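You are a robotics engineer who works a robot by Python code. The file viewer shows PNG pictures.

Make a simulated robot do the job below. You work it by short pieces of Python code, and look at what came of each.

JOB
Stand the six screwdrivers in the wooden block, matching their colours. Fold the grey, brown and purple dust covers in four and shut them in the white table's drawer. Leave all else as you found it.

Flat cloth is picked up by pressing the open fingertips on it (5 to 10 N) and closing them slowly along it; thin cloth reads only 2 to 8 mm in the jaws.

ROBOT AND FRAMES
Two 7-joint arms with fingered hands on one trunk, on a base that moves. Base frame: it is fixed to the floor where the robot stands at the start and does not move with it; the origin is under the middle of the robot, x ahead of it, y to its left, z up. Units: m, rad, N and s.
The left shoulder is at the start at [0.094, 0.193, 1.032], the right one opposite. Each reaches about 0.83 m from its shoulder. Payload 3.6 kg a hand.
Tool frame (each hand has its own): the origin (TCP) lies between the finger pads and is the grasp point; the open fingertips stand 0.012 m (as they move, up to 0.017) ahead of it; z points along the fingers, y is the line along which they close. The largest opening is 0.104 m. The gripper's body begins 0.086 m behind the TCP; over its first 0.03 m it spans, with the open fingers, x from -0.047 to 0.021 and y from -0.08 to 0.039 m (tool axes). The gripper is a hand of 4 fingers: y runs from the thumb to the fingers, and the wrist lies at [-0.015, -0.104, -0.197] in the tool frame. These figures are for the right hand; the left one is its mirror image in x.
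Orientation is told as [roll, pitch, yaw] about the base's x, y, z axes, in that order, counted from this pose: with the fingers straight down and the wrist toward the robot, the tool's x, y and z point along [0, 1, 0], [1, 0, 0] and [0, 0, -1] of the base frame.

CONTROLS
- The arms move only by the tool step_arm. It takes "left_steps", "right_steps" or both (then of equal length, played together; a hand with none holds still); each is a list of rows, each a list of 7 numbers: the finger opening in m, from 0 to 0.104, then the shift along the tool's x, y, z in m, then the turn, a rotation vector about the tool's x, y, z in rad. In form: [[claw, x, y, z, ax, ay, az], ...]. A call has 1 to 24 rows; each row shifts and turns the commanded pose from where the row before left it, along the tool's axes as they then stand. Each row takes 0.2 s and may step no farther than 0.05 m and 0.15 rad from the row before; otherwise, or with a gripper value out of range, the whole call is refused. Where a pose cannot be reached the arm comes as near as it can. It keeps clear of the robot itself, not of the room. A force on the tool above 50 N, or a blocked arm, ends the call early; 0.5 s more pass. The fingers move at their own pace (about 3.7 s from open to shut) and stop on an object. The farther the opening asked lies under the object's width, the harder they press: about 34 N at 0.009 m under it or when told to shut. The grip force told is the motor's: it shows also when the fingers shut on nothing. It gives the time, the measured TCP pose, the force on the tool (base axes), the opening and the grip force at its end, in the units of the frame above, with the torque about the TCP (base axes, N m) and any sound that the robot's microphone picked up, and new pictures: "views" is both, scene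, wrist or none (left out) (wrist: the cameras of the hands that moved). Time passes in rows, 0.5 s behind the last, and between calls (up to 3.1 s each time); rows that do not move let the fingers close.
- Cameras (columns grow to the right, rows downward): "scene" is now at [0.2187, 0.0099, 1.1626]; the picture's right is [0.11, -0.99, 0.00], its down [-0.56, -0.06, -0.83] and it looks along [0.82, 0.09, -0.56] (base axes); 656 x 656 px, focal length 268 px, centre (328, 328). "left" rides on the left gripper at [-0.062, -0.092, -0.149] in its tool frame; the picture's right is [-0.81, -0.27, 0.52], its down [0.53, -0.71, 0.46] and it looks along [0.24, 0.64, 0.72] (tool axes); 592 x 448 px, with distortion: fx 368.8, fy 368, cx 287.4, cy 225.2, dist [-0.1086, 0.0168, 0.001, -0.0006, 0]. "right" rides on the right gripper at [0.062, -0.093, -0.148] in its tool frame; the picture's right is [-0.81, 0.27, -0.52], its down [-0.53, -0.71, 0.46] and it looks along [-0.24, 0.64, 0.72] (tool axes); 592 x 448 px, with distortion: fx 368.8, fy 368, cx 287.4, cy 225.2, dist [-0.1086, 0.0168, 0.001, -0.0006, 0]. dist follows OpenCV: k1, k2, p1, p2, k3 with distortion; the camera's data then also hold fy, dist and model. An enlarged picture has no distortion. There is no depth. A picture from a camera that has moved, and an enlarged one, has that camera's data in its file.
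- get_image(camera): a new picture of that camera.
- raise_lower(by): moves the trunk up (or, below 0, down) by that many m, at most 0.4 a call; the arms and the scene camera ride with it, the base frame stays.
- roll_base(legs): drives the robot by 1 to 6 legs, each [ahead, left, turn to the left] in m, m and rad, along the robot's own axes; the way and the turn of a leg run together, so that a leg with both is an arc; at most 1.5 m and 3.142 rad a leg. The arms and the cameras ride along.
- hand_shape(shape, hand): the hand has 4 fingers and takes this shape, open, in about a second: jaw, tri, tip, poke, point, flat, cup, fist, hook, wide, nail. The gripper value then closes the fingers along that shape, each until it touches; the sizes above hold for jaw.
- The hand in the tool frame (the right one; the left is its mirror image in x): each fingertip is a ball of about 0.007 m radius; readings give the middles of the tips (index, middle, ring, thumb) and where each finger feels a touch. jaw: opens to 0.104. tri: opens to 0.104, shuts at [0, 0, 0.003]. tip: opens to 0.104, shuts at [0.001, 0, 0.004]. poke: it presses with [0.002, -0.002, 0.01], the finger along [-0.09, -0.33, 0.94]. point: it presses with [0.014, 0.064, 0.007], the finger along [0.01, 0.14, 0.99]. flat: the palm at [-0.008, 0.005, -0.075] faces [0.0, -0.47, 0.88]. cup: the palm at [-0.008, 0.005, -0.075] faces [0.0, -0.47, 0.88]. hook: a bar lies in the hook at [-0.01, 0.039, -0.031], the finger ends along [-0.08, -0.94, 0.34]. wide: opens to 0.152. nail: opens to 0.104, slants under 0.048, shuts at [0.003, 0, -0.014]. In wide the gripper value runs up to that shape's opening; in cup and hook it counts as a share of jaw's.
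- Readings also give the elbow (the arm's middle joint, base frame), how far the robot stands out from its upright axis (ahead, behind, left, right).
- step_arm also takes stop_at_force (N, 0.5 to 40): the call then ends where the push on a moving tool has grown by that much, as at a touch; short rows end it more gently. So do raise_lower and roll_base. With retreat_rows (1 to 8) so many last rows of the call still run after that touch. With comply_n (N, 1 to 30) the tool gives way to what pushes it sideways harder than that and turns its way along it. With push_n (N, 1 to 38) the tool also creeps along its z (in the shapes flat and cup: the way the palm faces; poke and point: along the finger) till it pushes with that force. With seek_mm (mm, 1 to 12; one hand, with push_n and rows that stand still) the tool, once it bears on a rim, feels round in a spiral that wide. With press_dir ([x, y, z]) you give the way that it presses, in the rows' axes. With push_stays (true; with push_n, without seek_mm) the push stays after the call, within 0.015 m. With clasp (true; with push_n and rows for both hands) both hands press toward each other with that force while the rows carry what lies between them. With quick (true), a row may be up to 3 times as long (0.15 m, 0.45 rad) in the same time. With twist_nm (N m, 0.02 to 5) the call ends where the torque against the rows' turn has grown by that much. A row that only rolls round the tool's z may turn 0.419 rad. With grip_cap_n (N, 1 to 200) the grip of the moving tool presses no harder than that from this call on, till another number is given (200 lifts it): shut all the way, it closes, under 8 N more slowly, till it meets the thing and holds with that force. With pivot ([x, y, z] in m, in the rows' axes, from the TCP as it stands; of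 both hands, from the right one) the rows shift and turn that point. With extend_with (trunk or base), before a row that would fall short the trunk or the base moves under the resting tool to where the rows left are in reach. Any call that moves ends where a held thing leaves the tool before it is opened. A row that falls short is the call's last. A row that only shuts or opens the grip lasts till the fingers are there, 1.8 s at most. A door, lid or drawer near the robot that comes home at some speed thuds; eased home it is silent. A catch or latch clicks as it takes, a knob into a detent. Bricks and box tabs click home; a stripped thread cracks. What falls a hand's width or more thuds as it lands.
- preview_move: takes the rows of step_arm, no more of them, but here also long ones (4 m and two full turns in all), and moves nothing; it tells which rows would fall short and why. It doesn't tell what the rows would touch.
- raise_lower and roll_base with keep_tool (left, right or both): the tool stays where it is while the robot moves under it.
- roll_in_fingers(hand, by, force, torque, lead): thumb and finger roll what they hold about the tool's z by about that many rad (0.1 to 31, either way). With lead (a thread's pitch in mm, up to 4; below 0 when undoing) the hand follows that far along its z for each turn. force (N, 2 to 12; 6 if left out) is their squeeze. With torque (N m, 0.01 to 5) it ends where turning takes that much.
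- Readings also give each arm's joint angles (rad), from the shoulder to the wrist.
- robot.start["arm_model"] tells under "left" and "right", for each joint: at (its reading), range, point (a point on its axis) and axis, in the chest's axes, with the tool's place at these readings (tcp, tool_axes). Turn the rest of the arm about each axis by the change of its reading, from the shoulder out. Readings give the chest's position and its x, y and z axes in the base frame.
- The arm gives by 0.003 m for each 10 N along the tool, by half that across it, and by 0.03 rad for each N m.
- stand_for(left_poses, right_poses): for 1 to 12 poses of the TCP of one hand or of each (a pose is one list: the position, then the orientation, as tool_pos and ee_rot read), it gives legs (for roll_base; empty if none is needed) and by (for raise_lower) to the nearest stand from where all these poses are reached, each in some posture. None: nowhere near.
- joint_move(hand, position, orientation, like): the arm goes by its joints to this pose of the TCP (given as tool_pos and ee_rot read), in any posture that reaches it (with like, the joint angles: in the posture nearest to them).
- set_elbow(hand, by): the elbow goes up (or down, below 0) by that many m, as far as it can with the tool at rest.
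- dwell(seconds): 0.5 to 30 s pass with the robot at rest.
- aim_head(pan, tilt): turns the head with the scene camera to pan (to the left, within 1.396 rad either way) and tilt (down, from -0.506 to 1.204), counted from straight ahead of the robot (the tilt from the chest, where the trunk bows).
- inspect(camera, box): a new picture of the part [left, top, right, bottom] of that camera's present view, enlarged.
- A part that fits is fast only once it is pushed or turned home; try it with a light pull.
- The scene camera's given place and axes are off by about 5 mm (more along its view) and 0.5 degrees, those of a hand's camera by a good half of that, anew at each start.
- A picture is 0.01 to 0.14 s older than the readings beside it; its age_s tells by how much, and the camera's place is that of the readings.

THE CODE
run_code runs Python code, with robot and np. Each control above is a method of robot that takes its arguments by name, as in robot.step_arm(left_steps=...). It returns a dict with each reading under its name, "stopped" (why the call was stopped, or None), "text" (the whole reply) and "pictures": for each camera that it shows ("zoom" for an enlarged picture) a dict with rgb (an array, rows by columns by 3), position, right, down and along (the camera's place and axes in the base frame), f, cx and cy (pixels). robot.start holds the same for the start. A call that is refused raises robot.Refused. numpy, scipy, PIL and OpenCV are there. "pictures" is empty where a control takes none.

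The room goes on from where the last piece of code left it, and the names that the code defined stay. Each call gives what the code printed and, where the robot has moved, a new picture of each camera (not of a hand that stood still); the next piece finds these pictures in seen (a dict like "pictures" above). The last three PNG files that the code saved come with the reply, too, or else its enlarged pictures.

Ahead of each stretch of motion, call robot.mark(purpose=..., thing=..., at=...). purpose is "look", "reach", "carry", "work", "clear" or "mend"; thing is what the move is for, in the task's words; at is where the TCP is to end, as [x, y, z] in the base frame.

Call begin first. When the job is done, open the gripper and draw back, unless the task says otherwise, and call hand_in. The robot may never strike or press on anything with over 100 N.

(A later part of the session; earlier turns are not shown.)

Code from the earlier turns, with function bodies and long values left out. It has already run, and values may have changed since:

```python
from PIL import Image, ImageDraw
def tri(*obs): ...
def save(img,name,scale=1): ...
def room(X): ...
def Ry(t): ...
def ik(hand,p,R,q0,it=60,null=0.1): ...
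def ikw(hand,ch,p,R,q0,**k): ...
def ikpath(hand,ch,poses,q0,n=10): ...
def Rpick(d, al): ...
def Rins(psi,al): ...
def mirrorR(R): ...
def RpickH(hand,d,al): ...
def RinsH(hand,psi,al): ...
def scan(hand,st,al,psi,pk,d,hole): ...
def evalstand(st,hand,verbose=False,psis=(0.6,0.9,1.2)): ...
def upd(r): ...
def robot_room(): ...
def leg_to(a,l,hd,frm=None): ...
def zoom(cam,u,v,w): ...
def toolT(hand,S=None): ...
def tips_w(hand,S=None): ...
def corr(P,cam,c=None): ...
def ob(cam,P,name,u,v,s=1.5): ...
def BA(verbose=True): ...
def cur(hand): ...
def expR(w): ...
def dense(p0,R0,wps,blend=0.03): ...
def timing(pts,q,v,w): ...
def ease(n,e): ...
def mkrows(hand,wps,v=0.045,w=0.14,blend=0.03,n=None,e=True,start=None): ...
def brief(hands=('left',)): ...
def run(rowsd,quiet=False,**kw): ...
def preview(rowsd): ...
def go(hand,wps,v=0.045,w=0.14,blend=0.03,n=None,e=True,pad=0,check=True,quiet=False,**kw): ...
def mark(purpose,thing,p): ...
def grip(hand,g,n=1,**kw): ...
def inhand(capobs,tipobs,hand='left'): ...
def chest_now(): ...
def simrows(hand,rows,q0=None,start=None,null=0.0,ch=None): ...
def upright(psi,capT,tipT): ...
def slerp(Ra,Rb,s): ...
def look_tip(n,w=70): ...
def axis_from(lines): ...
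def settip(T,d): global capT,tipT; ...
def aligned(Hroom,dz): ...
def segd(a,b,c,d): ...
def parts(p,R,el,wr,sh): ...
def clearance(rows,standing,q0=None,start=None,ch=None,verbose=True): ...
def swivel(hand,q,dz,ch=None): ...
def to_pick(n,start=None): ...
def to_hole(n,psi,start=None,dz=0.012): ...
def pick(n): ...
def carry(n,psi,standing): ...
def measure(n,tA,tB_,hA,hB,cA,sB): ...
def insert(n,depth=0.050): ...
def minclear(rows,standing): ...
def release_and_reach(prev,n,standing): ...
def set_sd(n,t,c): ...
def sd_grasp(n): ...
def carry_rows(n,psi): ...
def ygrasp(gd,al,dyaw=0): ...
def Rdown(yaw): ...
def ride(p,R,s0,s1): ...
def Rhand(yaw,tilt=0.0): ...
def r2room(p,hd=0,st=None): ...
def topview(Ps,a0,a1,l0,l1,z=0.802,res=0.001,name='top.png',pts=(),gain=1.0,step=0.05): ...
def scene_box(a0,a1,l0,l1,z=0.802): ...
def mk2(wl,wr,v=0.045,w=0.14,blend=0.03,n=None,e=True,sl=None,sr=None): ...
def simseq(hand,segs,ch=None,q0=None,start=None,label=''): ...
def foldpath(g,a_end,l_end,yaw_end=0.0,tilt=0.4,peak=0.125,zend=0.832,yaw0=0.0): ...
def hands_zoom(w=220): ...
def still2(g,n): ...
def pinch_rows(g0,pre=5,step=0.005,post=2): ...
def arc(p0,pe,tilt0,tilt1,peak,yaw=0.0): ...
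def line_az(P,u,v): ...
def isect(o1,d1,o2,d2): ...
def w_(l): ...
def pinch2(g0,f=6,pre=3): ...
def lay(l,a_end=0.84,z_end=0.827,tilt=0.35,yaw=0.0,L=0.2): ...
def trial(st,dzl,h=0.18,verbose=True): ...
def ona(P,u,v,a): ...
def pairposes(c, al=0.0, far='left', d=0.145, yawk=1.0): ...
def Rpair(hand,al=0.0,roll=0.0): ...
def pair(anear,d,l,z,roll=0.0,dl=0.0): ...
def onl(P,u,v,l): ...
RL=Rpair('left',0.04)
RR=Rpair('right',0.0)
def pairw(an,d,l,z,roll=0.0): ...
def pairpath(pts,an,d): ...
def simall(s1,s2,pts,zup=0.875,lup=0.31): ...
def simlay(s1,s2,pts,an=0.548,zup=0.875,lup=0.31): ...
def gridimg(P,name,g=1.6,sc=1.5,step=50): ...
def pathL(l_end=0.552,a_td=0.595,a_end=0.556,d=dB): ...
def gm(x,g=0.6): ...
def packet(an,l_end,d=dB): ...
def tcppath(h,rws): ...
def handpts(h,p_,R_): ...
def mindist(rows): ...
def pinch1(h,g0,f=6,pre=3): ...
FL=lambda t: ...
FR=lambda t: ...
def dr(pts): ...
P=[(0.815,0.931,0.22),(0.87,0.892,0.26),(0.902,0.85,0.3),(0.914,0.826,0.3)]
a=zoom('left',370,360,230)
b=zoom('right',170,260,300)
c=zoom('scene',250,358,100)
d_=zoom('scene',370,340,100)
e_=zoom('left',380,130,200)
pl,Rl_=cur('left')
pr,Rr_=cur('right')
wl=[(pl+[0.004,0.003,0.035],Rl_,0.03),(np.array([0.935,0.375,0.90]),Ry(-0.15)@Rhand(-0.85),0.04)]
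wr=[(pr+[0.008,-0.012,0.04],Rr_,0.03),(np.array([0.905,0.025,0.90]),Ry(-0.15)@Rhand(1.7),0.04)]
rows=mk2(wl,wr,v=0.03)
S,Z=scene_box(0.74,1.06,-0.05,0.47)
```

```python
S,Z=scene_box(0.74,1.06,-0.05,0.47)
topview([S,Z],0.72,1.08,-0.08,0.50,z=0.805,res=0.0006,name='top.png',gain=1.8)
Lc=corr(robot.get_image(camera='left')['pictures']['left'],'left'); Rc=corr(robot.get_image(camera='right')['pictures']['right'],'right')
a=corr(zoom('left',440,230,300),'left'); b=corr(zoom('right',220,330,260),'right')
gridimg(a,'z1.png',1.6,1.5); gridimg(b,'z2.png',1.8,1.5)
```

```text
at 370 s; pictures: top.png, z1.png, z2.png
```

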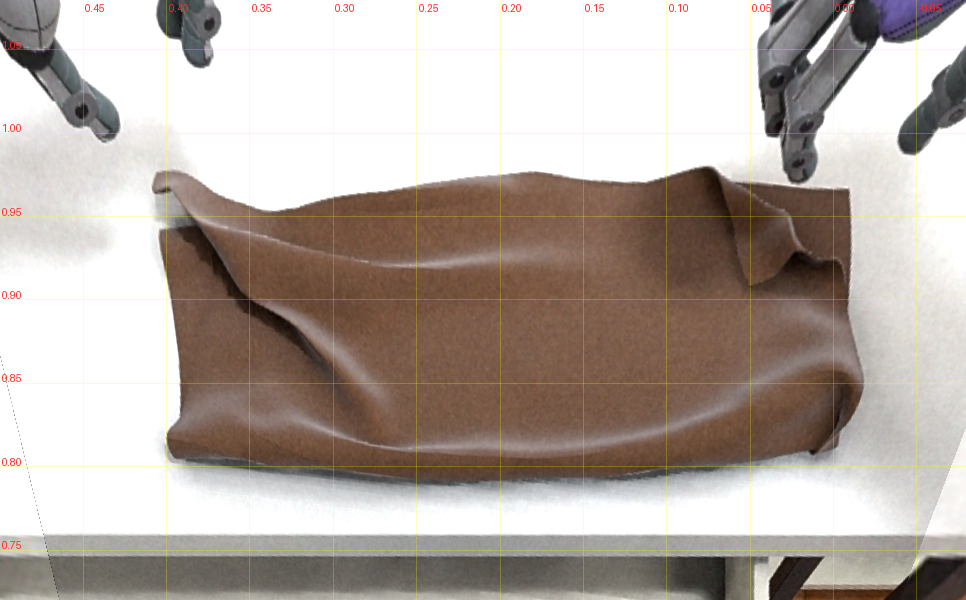

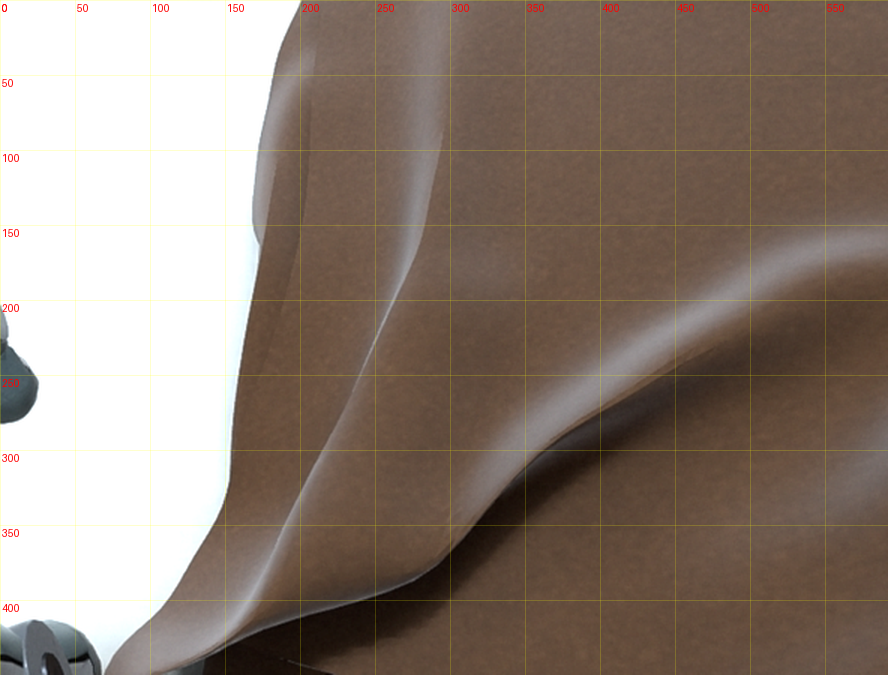

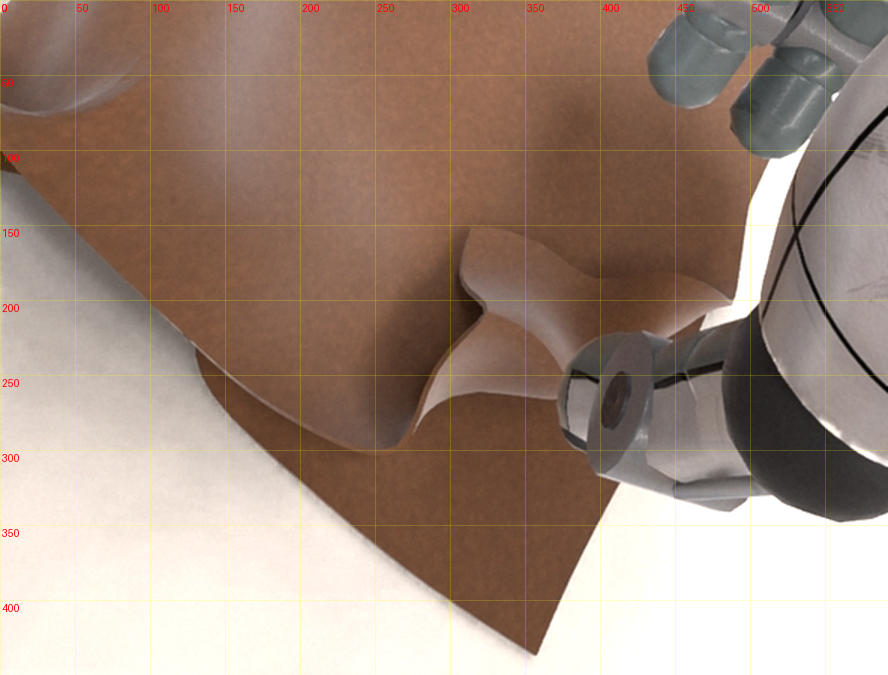

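```python
a=corr(zoom('left',400,150,220),'left'); c=corr(zoom('scene',300,325,110),'scene')
def tv(P,z,name,box=(0.90,1.0,0.08,0.34)):
    raw=topview([P],*box,z=z,res=0.00025,name=name,gain=1.0,step=0.01)
    x=raw.astype(float); m=x.sum(2); sel=(m>10)&(x[...,0]>x[...,2]+8)
    lo,hi=np.percentile(x[sel].mean(1),[1,99.5]); y=np.clip((x.mean(2)-lo)/(hi-lo),0,1)*255
    im=Image.fromarray(y.astype(np.uint8)).convert('RGB'); d=ImageDraw.Draw(im,'RGBA')
    for aa in np.arange(box[0],box[1],0.01): yy=(box[1]-aa)/0.00025; d.line([(0,yy),(im.width,yy)],fill=(255,255,0,50)); d.text((2,yy-11),'%.2f'%aa,fill=(255,0,0,255))
    for ll in np.arange(box[2],box[3],0.02): xx=(box[3]-ll)/0.00025; d.line([(xx,0),(xx,im.height)],fill=(255,255,0,50)); d.text((xx+2,2),'%.2f'%ll,fill=(255,0,0,255))
    return np.array(im)
save(np.vstack([tv(a,0.805,'t.png'),tv(c,0.805,'t.png')]),'z1.png')
import os; os.remove('t.png')
print(room(a['position']),room(c['position']))
```

```text
[0.8079 0.4012 1.0289] [0.492  0.1969 1.3139]
at 370 s; pictures: z1.png
```

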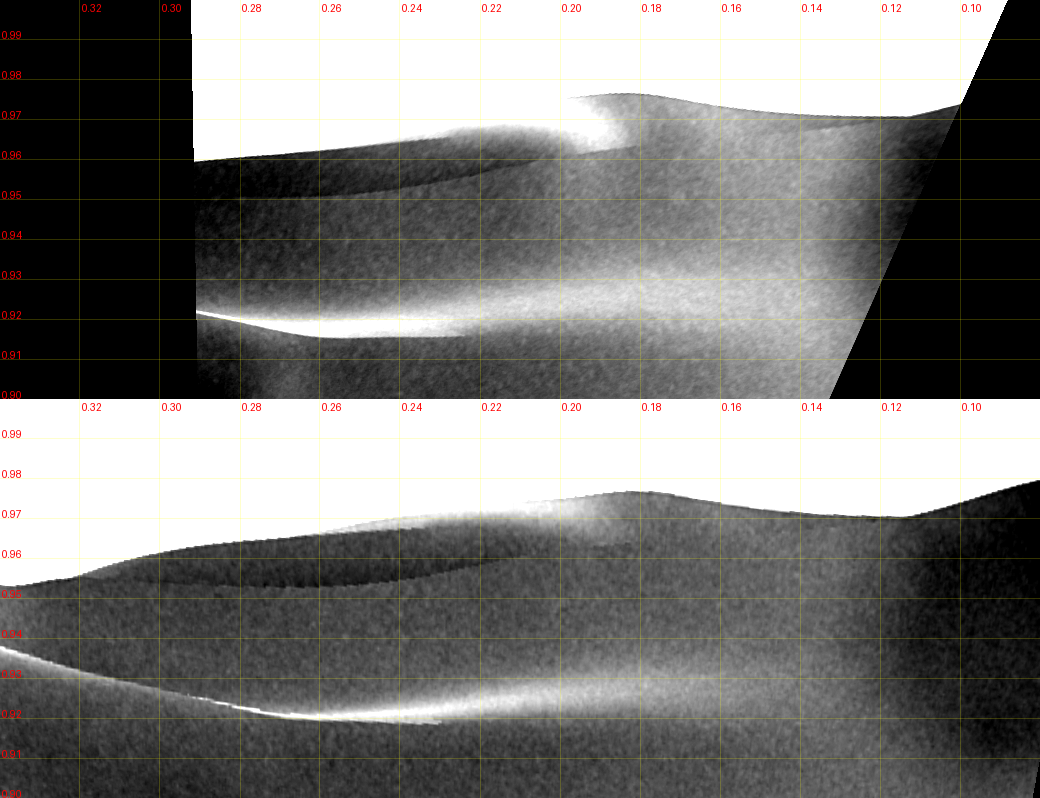

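```python
Rw=Rhand(1.62)
PN=np.array([0.820,0.197,0.8155]); PF=np.array([0.957,0.196,0.8135])
mark('work','brown dust cover',[0.968,-0.003,0.818])
w1=[(np.array([0.885,0.09,0.86]),Rw,0.04),(np.array([0.885,0.093,0.819]),Rw),(np.array([0.968,-0.003,0.818]),Rw),(np.array([0.975,-0.008,0.85]),Rw)]
simseq('right',[w1[:2],w1[2:]])
rows=mkrows('right',w1,v=0.025,blend=0.012); print(len(rows),preview({'right':rows}))
```

```text
right [0.88 0.09 0.82] [ 1.55  0.33 -1.32  0.84  1.84 -1.21 -1.44] m 0.73 e 0.000 elb [ 0.63 -0.09  1.09] l[-0.13 -0.09] zmin 1.09 wr [ 0.91 -0.01  1.02]
 right [ 0.98 -0.01  0.85] [ 1.73  0.09 -1.27  0.03  1.92 -1.5  -1.91] m 0.00 e 0.060 elb [ 0.67 -0.02  1.14] l[-0.07 0.00] zmin 1.09 wr [ 0.94 -0.1   1.06]
PREVIEW right hand would fall short: row 8, 9, 10, 11 (row 8: the arm is stretched; short by 0.018 m and 0.0 rad; the last pose is in reach with the trunk moved by -0.2 m; with extend_with the robot looks for a place from which the rows are in reach)
right fingertips at the last pose, as now bent (base frame): [[0.909, -0.335, 0.846], [0.925, -0.34, 0.846], [0.941, -0.345, 0.849], [0.897, -0.389, 0.847]]
13 False
at 370 s; pictures: scene
```

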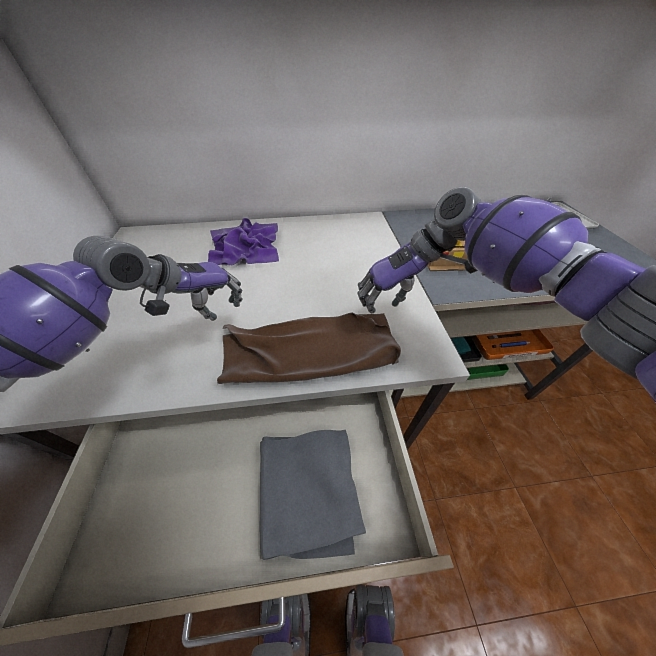

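```python
Rw=Ry(-0.3)@Rhand(1.5)
w1=[(np.array([0.885,0.085,0.865]),Rw,0.04),(np.array([0.886,0.09,0.8195]),Rw),(np.array([0.97,-0.004,0.8185]),Rw),(np.array([0.974,-0.006,0.86]),Rw),(np.array([0.92,0.06,0.885]),Ry(-0.15)@Rhand(1.55))]
simseq('right',[w1[:2],w1[2:3],w1[3:]])
r=go('right',w1,v=0.028,blend=0.012)
S,Z=scene_box(0.74,1.06,-0.05,0.47)
topview([S,Z],0.72,1.08,-0.08,0.50,z=0.805,res=0.0006,name='top.png',gain=1.8)
```

```text
right [0.89 0.09 0.82] [ 1.45  0.57 -1.33  1.32  1.63 -0.81 -1.22] m 0.94 e 0.000 elb [ 0.59 -0.15  1.07] l[-0.17 -0.15] zmin 1.07 wr [ 0.83 -0.02  1.01]
 right [ 0.97 -0.    0.82] [ 1.59  0.26 -1.17  0.36  1.91 -1.12 -1.93] m 0.33 e 0.000 elb [ 0.65 -0.07  1.1 ] l[-0.14 -0.07] zmin 1.07 wr [ 0.92 -0.11  1.01]
 right [0.92 0.06 0.88] [ 1.63  0.46 -1.29  1.    1.83 -1.15 -1.37] m 0.57 e 0.000 elb [ 0.63 -0.13  1.11] l[-0.13 -0.10] zmin 1.11 wr [ 0.9  -0.04  1.08]
right p [0.9202 0.0592 0.8844] rpy [-0.154  0.003  1.547] F [-0.1  0.4  0.4] w 0.0402 gf 0.0 q [1.625, 0.461, -1.272, 1.009, 1.805, -1.15, -1.36] elb [ 0.63 -0.13  1.11]
at 374 s; pictures: scene, right, top.png
```

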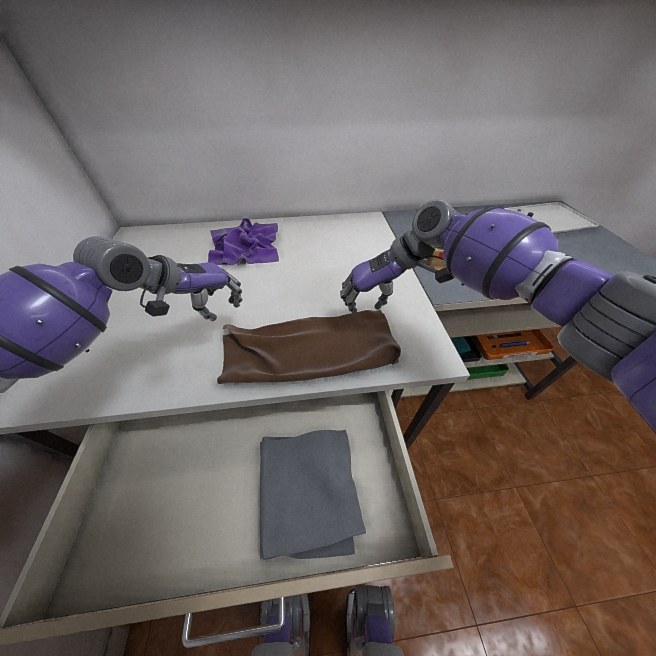

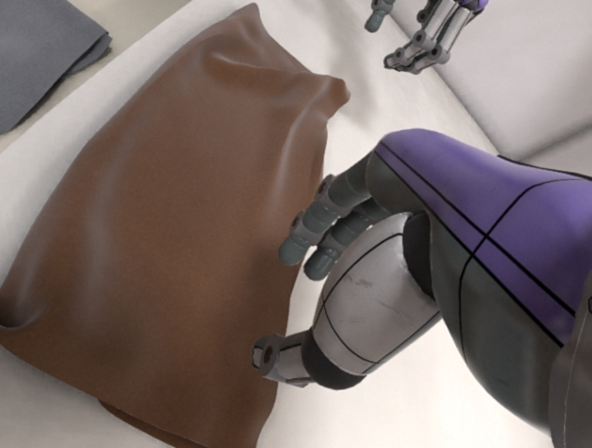

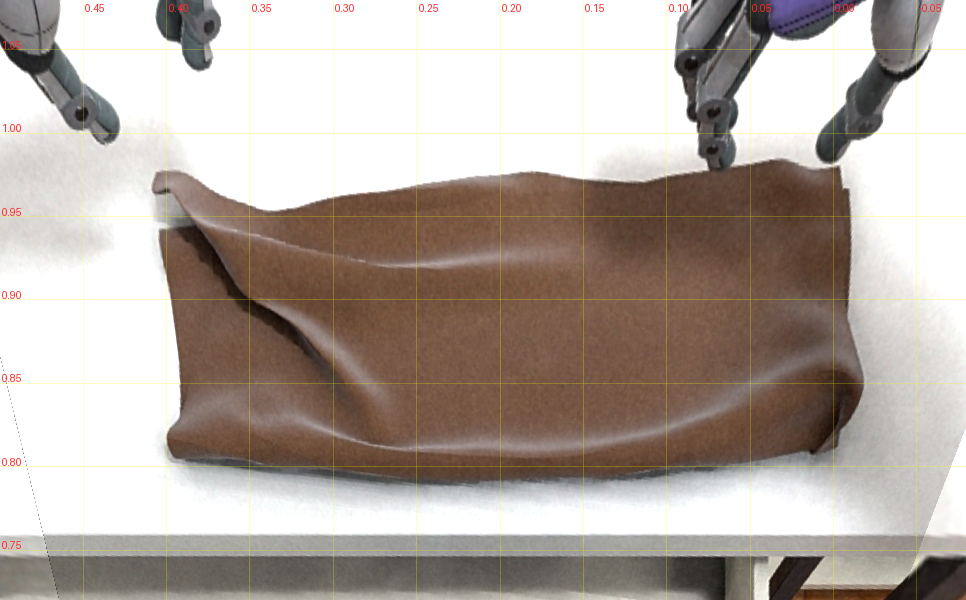

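```python
PN=np.array([0.823,0.1955,0.8155]); PF=np.array([0.957,0.199,0.8135])
mark('reach','brown dust cover',PN)
wl=[(np.array([0.955,0.28,0.885]),Rhand(-1.35),0.04),(PF+[0.0,0.0,0.04],RL)]
wr=[(np.array([0.84,0.15,0.875]),RR,0.04),(PN+[0,0,0.03],RR),(PN,RR)]
rows=mk2(wl,wr,v=0.03); print(mindist(rows)); simseq('left',[wl,[(PF,RL)]]); assert preview(rows); r=run(rows)
mark('work','brown dust cover',PN+[-0.013,0,0.004])
r=pinch1('right',0.04,8,4)
p_,_=cur('right')
go('right',[(np.array([p_[0]-0.003,p_[1],0.819]),RR,0.0),(np.array([p_[0]-0.014,p_[1],0.819]),RR)],n=3)
a=corr(zoom('left',330,320,240),'left'); save(gm(a['rgb'],0.6),'z2.png',1.4)
save(tv(a,0.805,'z1.png',box=(0.90,1.0,0.12,0.28)),'z1.png',1.4)
```

```text
[0.225, 0.189, 0.154, 0.126, 0.108, 0.101, 0.106, 0.104, 0.104]
 left [0.96 0.2  0.85] [ 1.5   0.23 -0.9   0.75  1.44 -1.23 -1.21] m 0.63 e 0.000 elb [0.7  0.42 1.08] l[0.42 0.59] zmin 1.06 wr [0.96 0.3  1.05]
 left [0.96 0.2  0.81] [ 1.48  0.16 -0.9   0.57  1.46 -1.18 -1.35] m 0.53 e 0.000 elb [0.7  0.4  1.07] l[0.40 0.40] zmin 1.07 wr [0.96 0.3  1.01]
left p [0.9567 0.199  0.8539] rpy [ 0.038  0.    -1.574] F [-0.   0.3  0.2] w 0.0402 gf 0.0 q [1.492, 0.225, -0.871, 0.747, 1.415, -1.25, -1.216] elb [0.7  0.42 1.08]
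right p [0.8232 0.1968 0.8162] rpy [ 0.002 -0.003  1.575] F [-0.3  0.7  0. ] w 0.0402 gf 0.1 q [1.497, 0.354, -1.41, 1.285, 1.656, -0.991, -0.967] elb [ 0.62 -0.09  1.07]
right p [0.8237 0.1962 0.8119] rpy [-0.002 -0.004  1.575] F [ 0.4 -0.1  6.4] w 0.0 gf 34.2 q [1.489, 0.351, -1.407, 1.274, 1.651, -0.988, -0.979] elb [ 0.62 -0.09  1.07]
right p [0.8087 0.1967 0.8163] rpy [ 0.009 -0.005  1.566] F [0.1 0.3 0.4] w 0.0 gf 34.2 q [1.484, 0.389, -1.414, 1.365, 1.623, -0.979, -0.906] elb [ 0.62 -0.1   1.07]
at 381 s; pictures: scene, right, left, z2.png, z1.png
```

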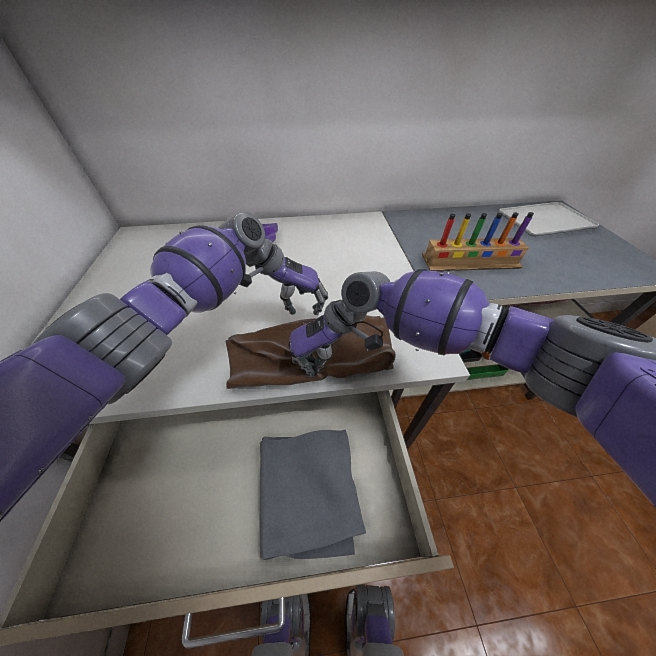

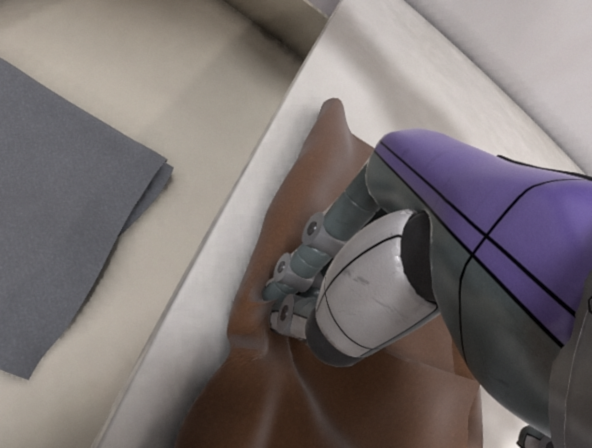

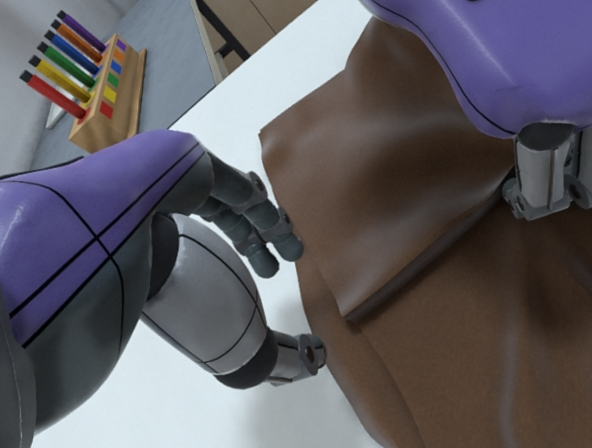

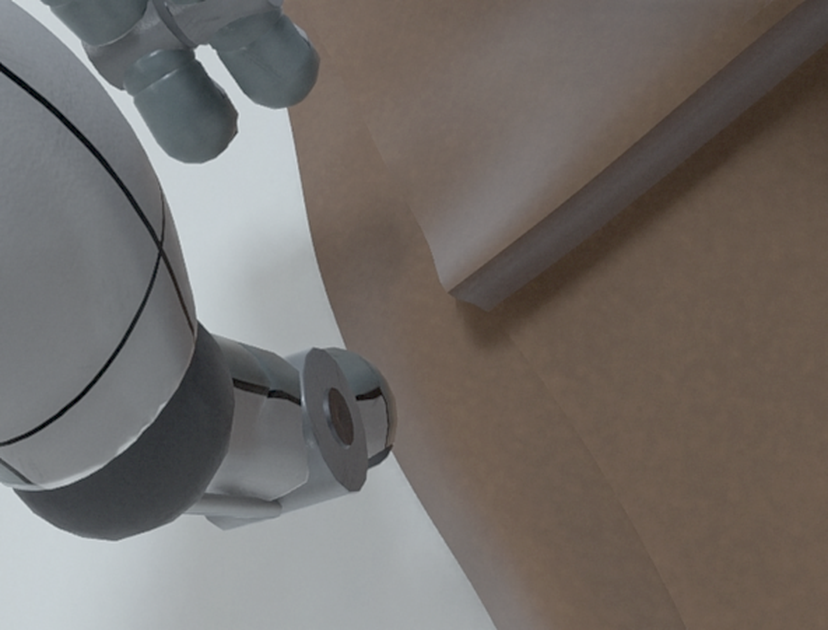

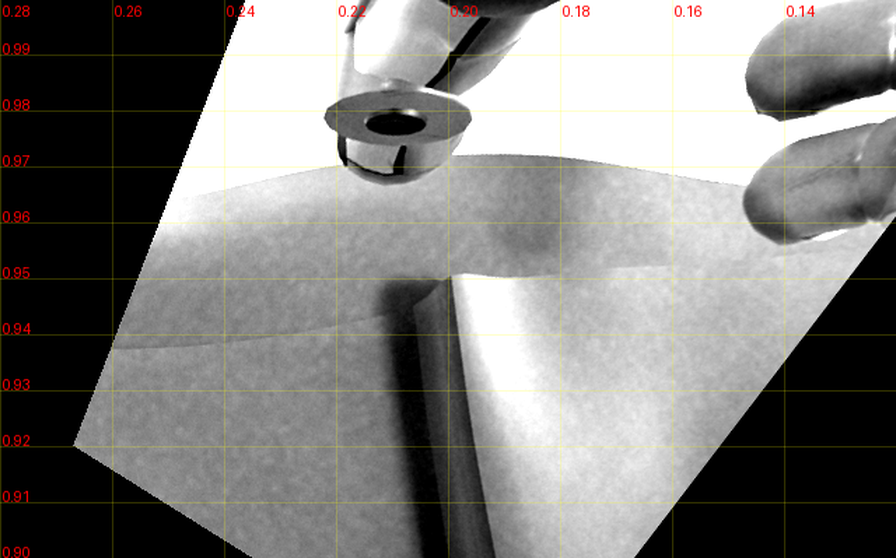

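```python
PF=np.array([0.951,0.199,0.8138])
mark('work','brown dust cover',PF)
go('left',[(PF,RL,0.04)],v=0.025,quiet=True)
r=pinch1('left',0.04,7,3)
pl,_=cur('left'); pr,_=cur('right')
wl=[(np.array([pl[0]-0.002,pl[1],0.862]),RL,0.0)]; wr=[(np.array([pr[0]+0.005,pr[1],0.862]),RR,0.0)]
rows=mk2(wl,wr,v=0.02); r=run(rows)
a=zoom('left',330,320,260); b=zoom('right',450,370,260); save(np.hstack([gm(a['rgb']),gm(b['rgb'])]),'hands.png',1.2)
```

```text
left p [0.9515 0.1973 0.8138] rpy [ 0.038 -0.003 -1.572] F [-1.3 -1.4  7.2] w 0.0 gf 33.9 q [1.454, 0.18, -0.859, 0.637, 1.412, -1.192, -1.314] elb [0.69 0.4  1.06]
left p [0.9487 0.1994 0.8588] rpy [ 0.042  0.002 -1.572] F [-0.2  0.2 -0.1] w 0.0 gf 34.0 q [1.461, 0.258, -0.853, 0.852, 1.386, -1.264, -1.155] elb [0.69 0.43 1.07]
right p [0.8141 0.1966 0.8618] rpy [0.    0.005 1.566] F [-0.2  0.6  0. ] w 0.0 gf 34.1 q [1.553, 0.408, -1.384, 1.436, 1.623, -1.044, -0.826] elb [ 0.62 -0.11  1.09]
at 386 s; pictures: scene, right, left, hands.png
```

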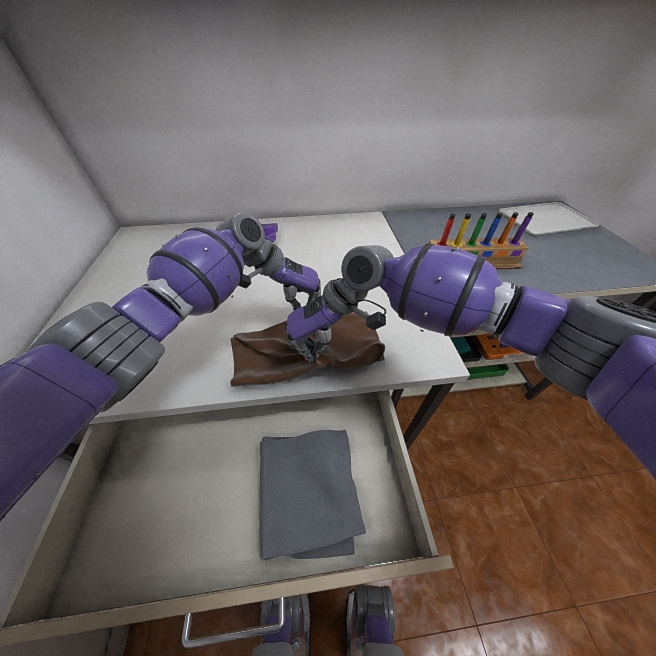

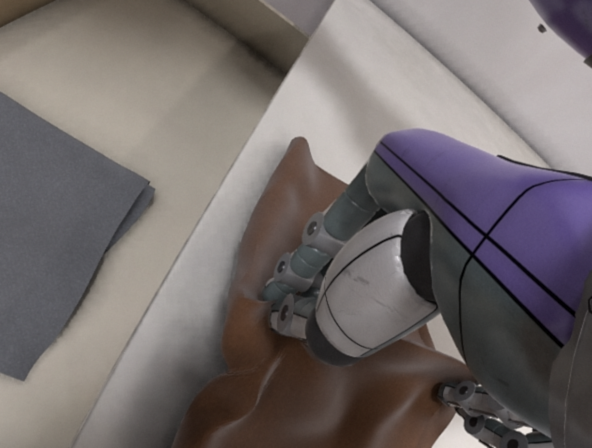

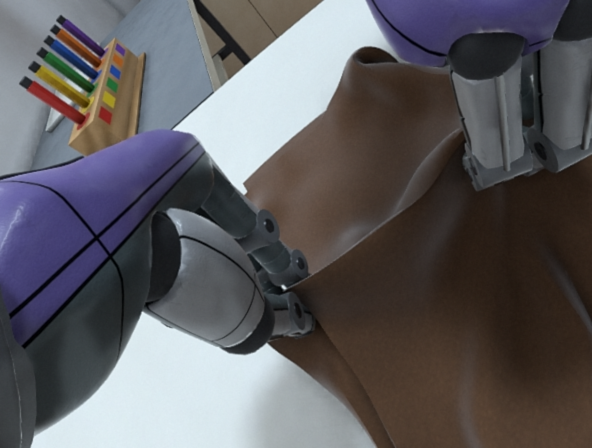

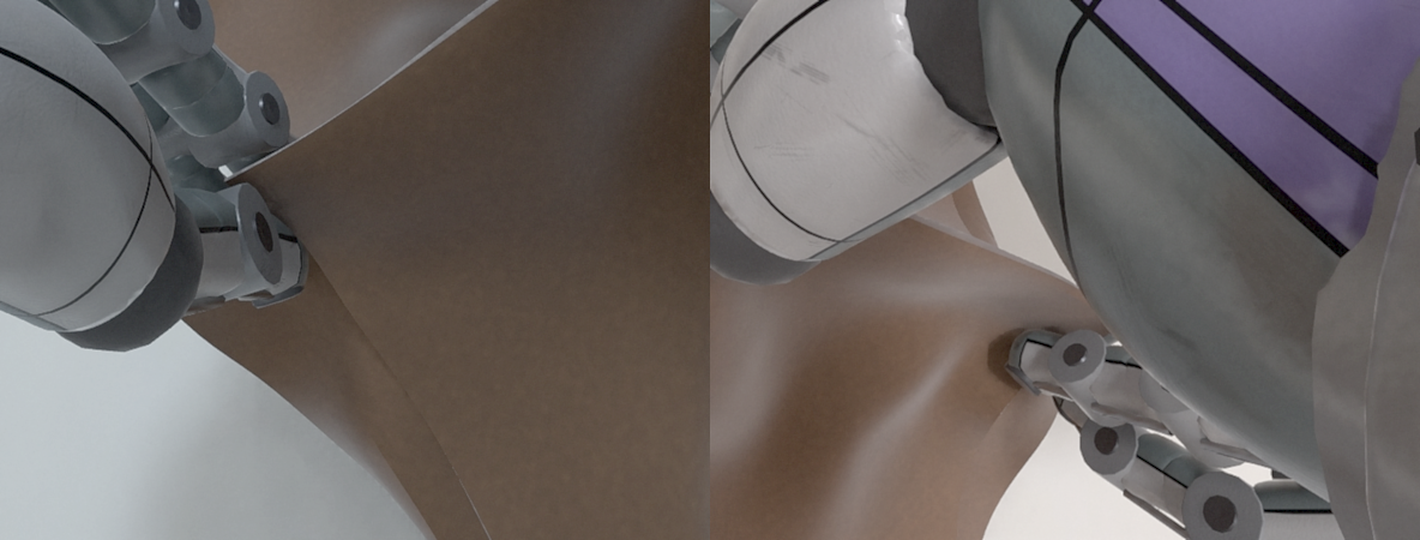

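```python
pl,_=cur('left'); pr,_=cur('right')
mark('work','brown dust cover',[0.948,0.198,1.045])
wl=[(np.array([pl[0]-0.001,0.198,1.045]),RL,0.0)]; wr=[(np.array([pr[0],0.198,1.045]),RR,0.0)]
rows=mk2(wl,wr,v=0.025); assert preview(rows); r=run(rows)
Z=zoom('scene',310,330,200); save(gm(Z['rgb']),'z1.png',1.3)
```

```text
left p [0.9472 0.1972 1.0444] rpy [ 0.04   0.    -1.572] F [-0.2  0.1 -0.2] w 0.0 gf 33.8 q [1.709, 0.304, -0.787, 1.038, 1.431, -1.545, -0.876] elb [0.72 0.44 1.14]
right p [0.8138 0.1984 1.0448] rpy [-0.     0.005  1.573] F [-0.2  0.6 -0.1] w 0.0 gf 33.6 q [1.854, 0.428, -1.264, 1.555, 1.796, -1.283, -0.614] elb [ 0.65 -0.12  1.18]
at 389 s; pictures: scene, right, left, z1.png
```

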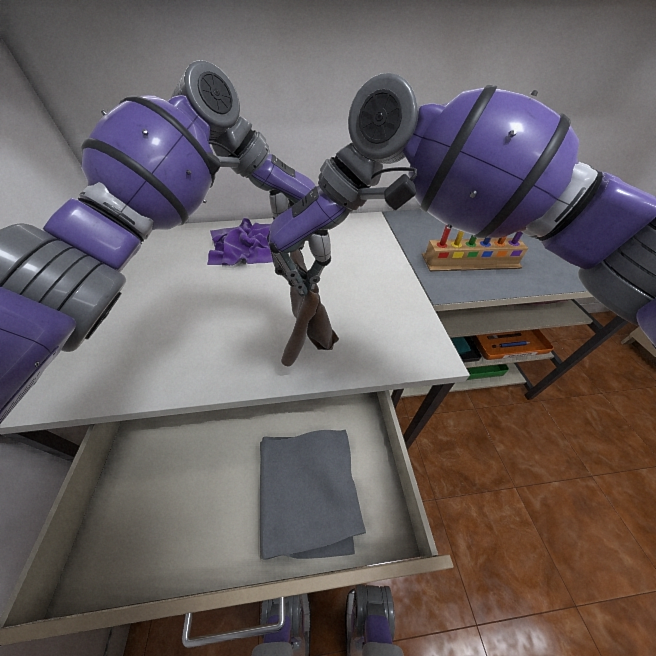

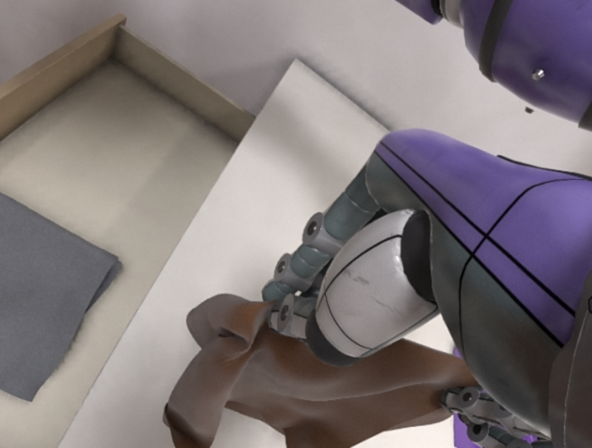

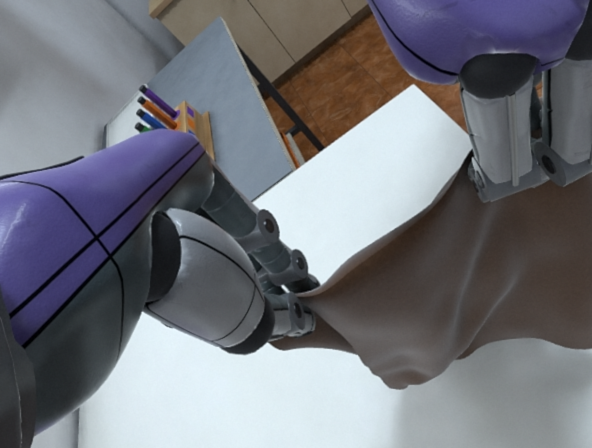

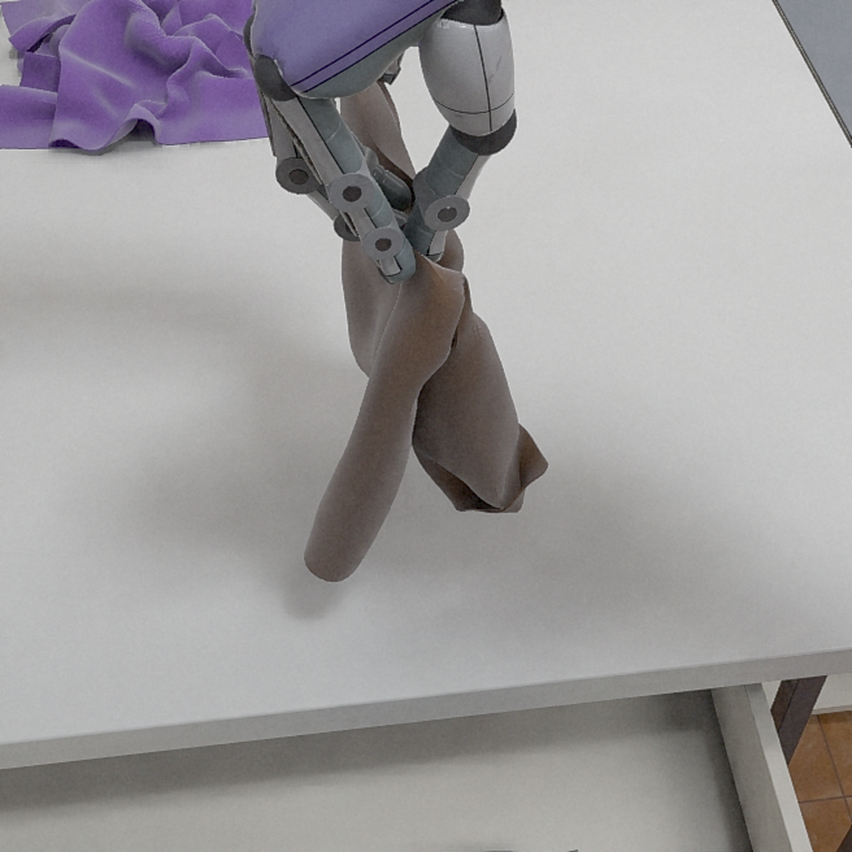

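```python
Zs=corr(zoom('scene',310,330,200),'scene'); Rc=corr(robot.get_image(camera='right')['pictures']['right'],'right')
for nm,o in {'L':[(Zs,333/1.3,578/1.3),(Rc,190,322)],'R':[(Zs,500/1.3,508/1.3),(Rc,168,420)]}.items():
    X,e=tri(*o); print(nm,room(X).round(3),e)
dB=cur('left')[0][0]-cur('right')[0][0]
mark('carry','brown dust cover',[0.686,0.552,0.727])
r=upd(robot.roll_base(legs=[leg_to(0.14,0.405,-0.15)])); print(r['stopped'],robot_room()); brief(('left','right'))
Z=zoom('scene',310,330,200); save(gm(Z['rgb']),'z1.png',1.3)
```

```text
L [0.809 0.243 0.841] [0.0007, 0.0007]
R [0.826 0.156 0.86 ] [0.0032, 0.0032]
None [ 0.138   0.4027 -0.148 ]
left p [0.7518 0.3686 1.0434] rpy [ 0.04   0.    -1.591] F [ 0.1 -0.1 -0.3] w 0.0 gf 34.3 q [1.709, 0.304, -0.787, 1.038, 1.429, -1.545, -0.876] elb [0.53 0.61 1.14]
right p [0.6184 0.3718 1.0439] rpy [0.    0.005 1.554] F [ 0.1  0.7 -0.1] w 0.0 gf 34.5 q [1.854, 0.429, -1.265, 1.555, 1.796, -1.281, -0.614] elb [0.44 0.06 1.18]
at 393 s; pictures: scene, right, left, z1.png
```

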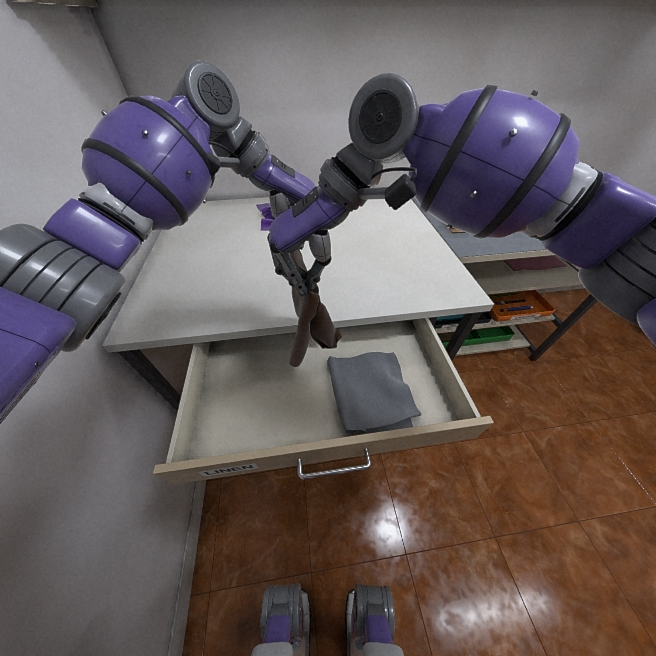

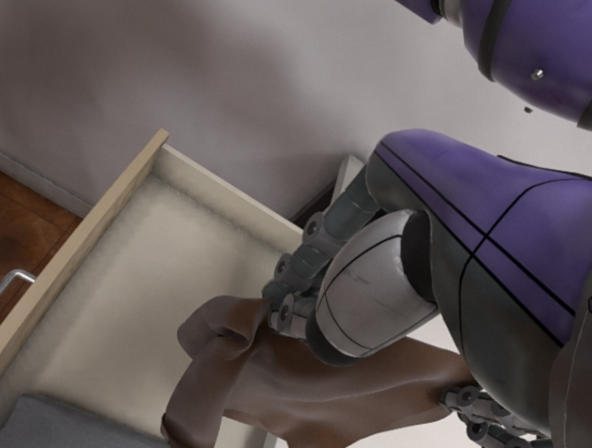

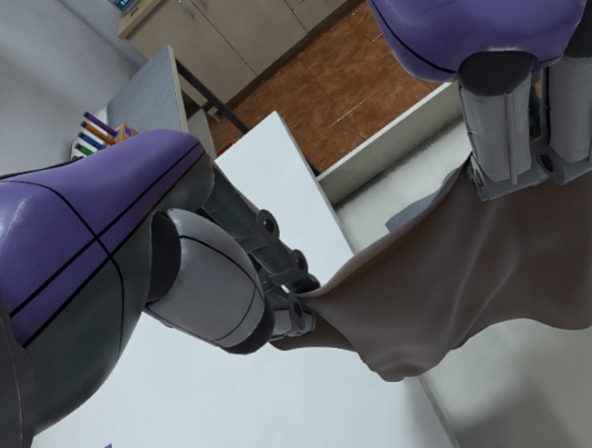

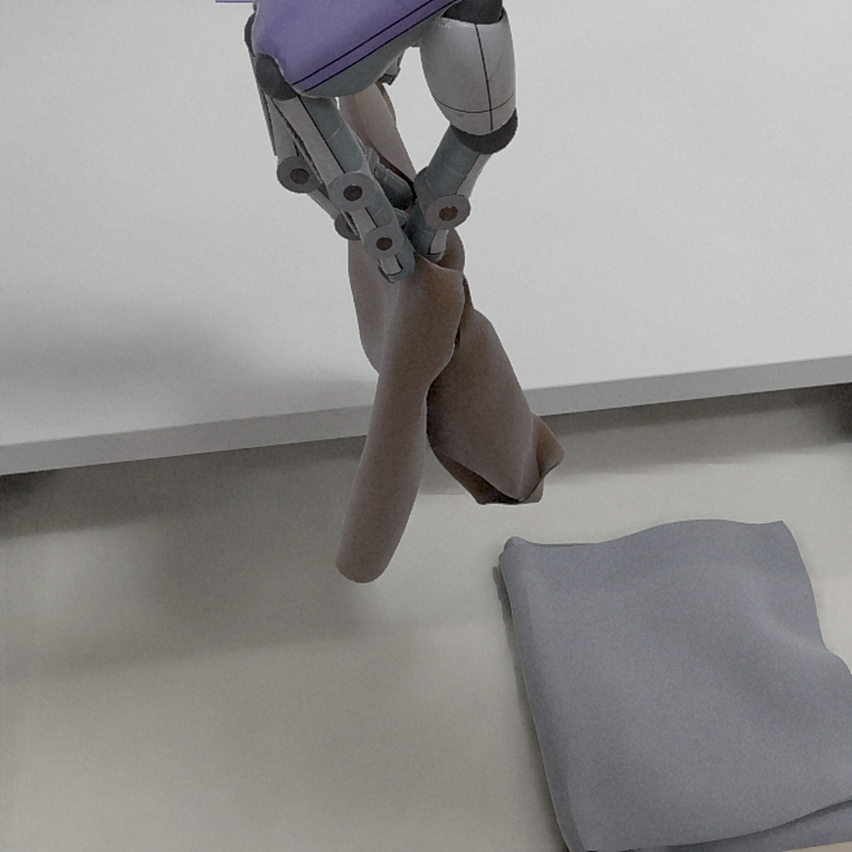

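```python
P=[(0.575,0.315,0.99,0),(0.562,0.30,0.93,0),(0.56,0.335,0.90,-0.02),(0.558,0.385,0.868,-0.05),(0.556,0.457,0.793,-0.12),(0.554,0.522,0.743,-0.19),(0.553,0.553,0.727,-0.21)]
W=[pairw(a,dB,l,z,r_) for a,l,z,r_ in P]; wl=[w[0] for w in W]; wr=[w[1] for w in W]
simseq('left',[wl]); simseq('right',[wr])
rows=mk2(wl,wr,v=0.028); print(len(rows['left'])); assert preview(rows); r=run(rows)
hands_zoom(420)
```

```text
left [0.69 0.55 0.73] [ 1.06  0.56 -0.62  0.8   1.72 -1.25 -1.76] m 0.50 e 0.000 elb [0.42 0.71 1.01] l[0.61 0.71] zmin 1.00 wr [0.69 0.7  0.9 ]
 right [0.55 0.55 0.73] [ 1.38 -0.21 -1.63  0.94  1.27 -0.91 -0.58] m 0.19 e 0.000 elb [0.42 0.26 1.04] l[-0.01 0.26] zmin 1.04 wr [0.57 0.49 0.94]
19
left p [0.6848 0.5543 0.7276] rpy [ 0.04  -0.208 -1.574] F [-0.1 -0.1 -0.1] w 0.0 gf 34.1 q [1.058, 0.557, -0.599, 0.806, 1.698, -1.257, -1.751] elb [0.42 0.71 1.  ]
right p [0.5527 0.5545 0.7277] rpy [0.004 0.211 1.573] F [0.2 0.6 0.3] w 0.0 gf 33.8 q [1.377, -0.215, -1.618, 0.927, 1.269, -0.922, -0.593] elb [0.42 0.26 1.04]
at 400 s; pictures: scene, right, left, hands.png
```

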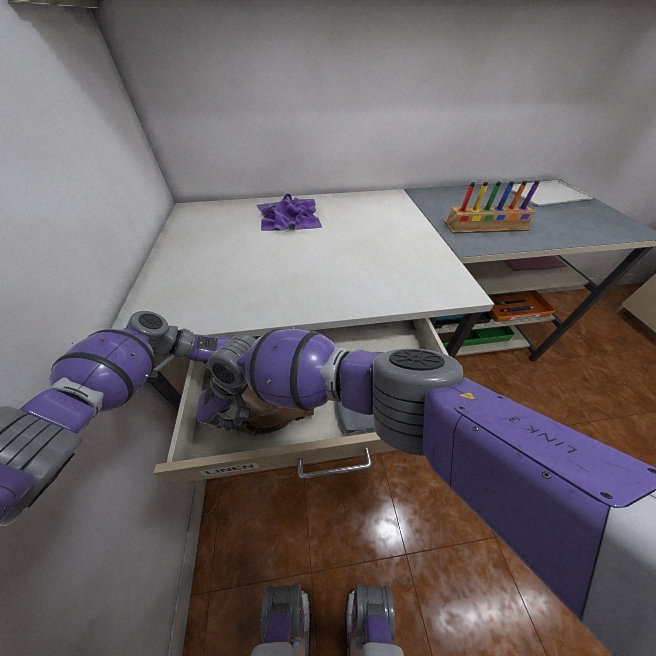

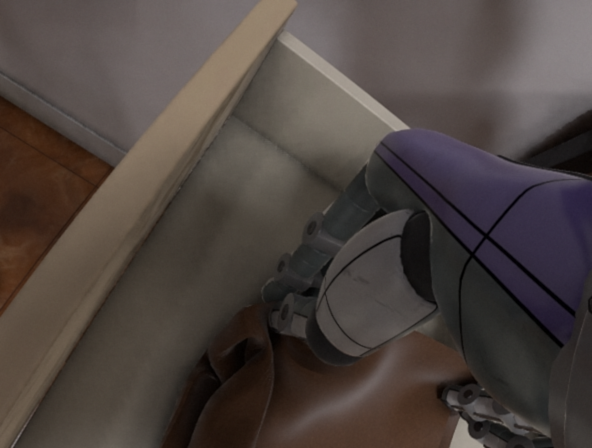

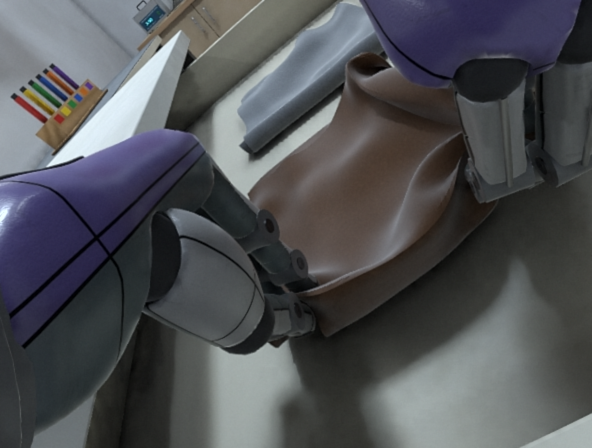

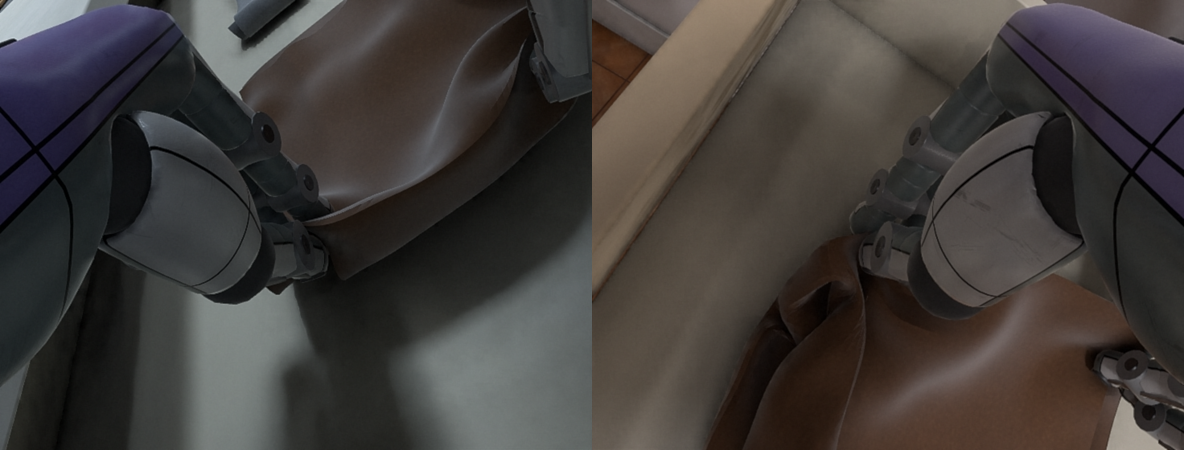

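```python
pl,Rl_=cur('left'); pr,Rr_=cur('right')
wl=[(pl-Rl_[:,2]*0.045,Rl_,0.04),(np.array([0.685,0.545,0.86]),RL),(np.array([0.69,0.49,0.90]),Rhand(-1.0),0.03),(np.array([0.70,0.46,0.90]),Rhand(-0.5))]
wr=[(pr-Rr_[:,2]*0.045,Rr_,0.036),(np.array([0.55,0.52,0.85]),RR),(np.array([0.50,0.33,0.87]),Rhand(0.9,0.2),0.0),(np.array([0.43,0.20,0.84]),Rhand(0.25,0.65)),(np.array([0.42,0.175,0.775]),Rhand(0.0,0.9)),(np.array([0.432,0.17,0.738]),Rhand(0.0,0.95))]
simseq('left',[wl[:2],wl[2:]]); simseq('right',[wr[:2],wr[2:3],wr[3:4],wr[4:],[(np.array([0.76,0.17,0.726]),Rhand(0,1.15))]])
rows=mk2(wl,wr,v=0.04); print(len(rows['left']),mindist(rows),preview(rows))
```

```text
left [0.68 0.55 0.86] [ 1.16  0.76 -0.69  1.39  1.53 -1.34 -1.15] m 0.67 e 0.000 elb [0.42 0.76 1.05] l[0.74 0.76] zmin 1.01 wr [0.69 0.65 1.06]
 left [0.7  0.46 0.9 ] [ 1.12  0.65 -0.74  1.82  0.69 -1.29  0.42] m 0.69 e 0.000 elb [0.43 0.73 1.02] l[0.73 0.77] zmin 1.02 wr [0.62 0.52 1.1 ]
 right [0.55 0.52 0.85] [ 1.5   0.12 -1.48  1.5   1.34 -0.96 -0.44] m 0.22 e 0.000 elb [0.44 0.15 1.06] l[0.15 0.25] zmin 1.05 wr [0.57 0.42 1.05]
 right [0.5  0.33 0.87] [ 1.18  0.91 -1.31  2.27  0.67 -0.76  0.37] m 0.24 e 0.000 elb [ 0.29 -0.04  1.06] l[-0.04 0.13] zmin 1.05 wr [0.42 0.21 1.04]
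 right [0.43 0.2  0.84] [-0.26  1.   -0.42  2.32 -1.26 -0.49  1.78] m 0.11 e 0.000 elb [ 0.04 -0.04  1.06] l[-0.07 -0.04] zmin 1.06 wr [0.24 0.14 0.93]
 right [0.43 0.17 0.74] [-0.09  0.64 -0.61  1.67 -2.16 -0.89  2.56] m 0.27 e 0.000 elb [0.04 0.05 0.97] l[-0.01 0.05] zmin 0.97 wr [0.21 0.15 0.77]
 right [0.76 0.17 0.73] [ 1.06  0.03 -0.99  0.08 -2.32 -1.13  3.  ] m 0.00 e 0.068 elb [0.37 0.19 0.97] l[0.05 0.19] zmin 0.92 wr [0.53 0.15 0.73]
19 [0.091, 0.095, 0.111, 0.122, 0.122, 0.137, 0.166, 0.196, 0.224, 0.251, 0.278, 0.307, 0.337, 0.357, 0.373, 0.385, 0.4, 0.409, 0.414] True
at 400 s; pictures: scene
```

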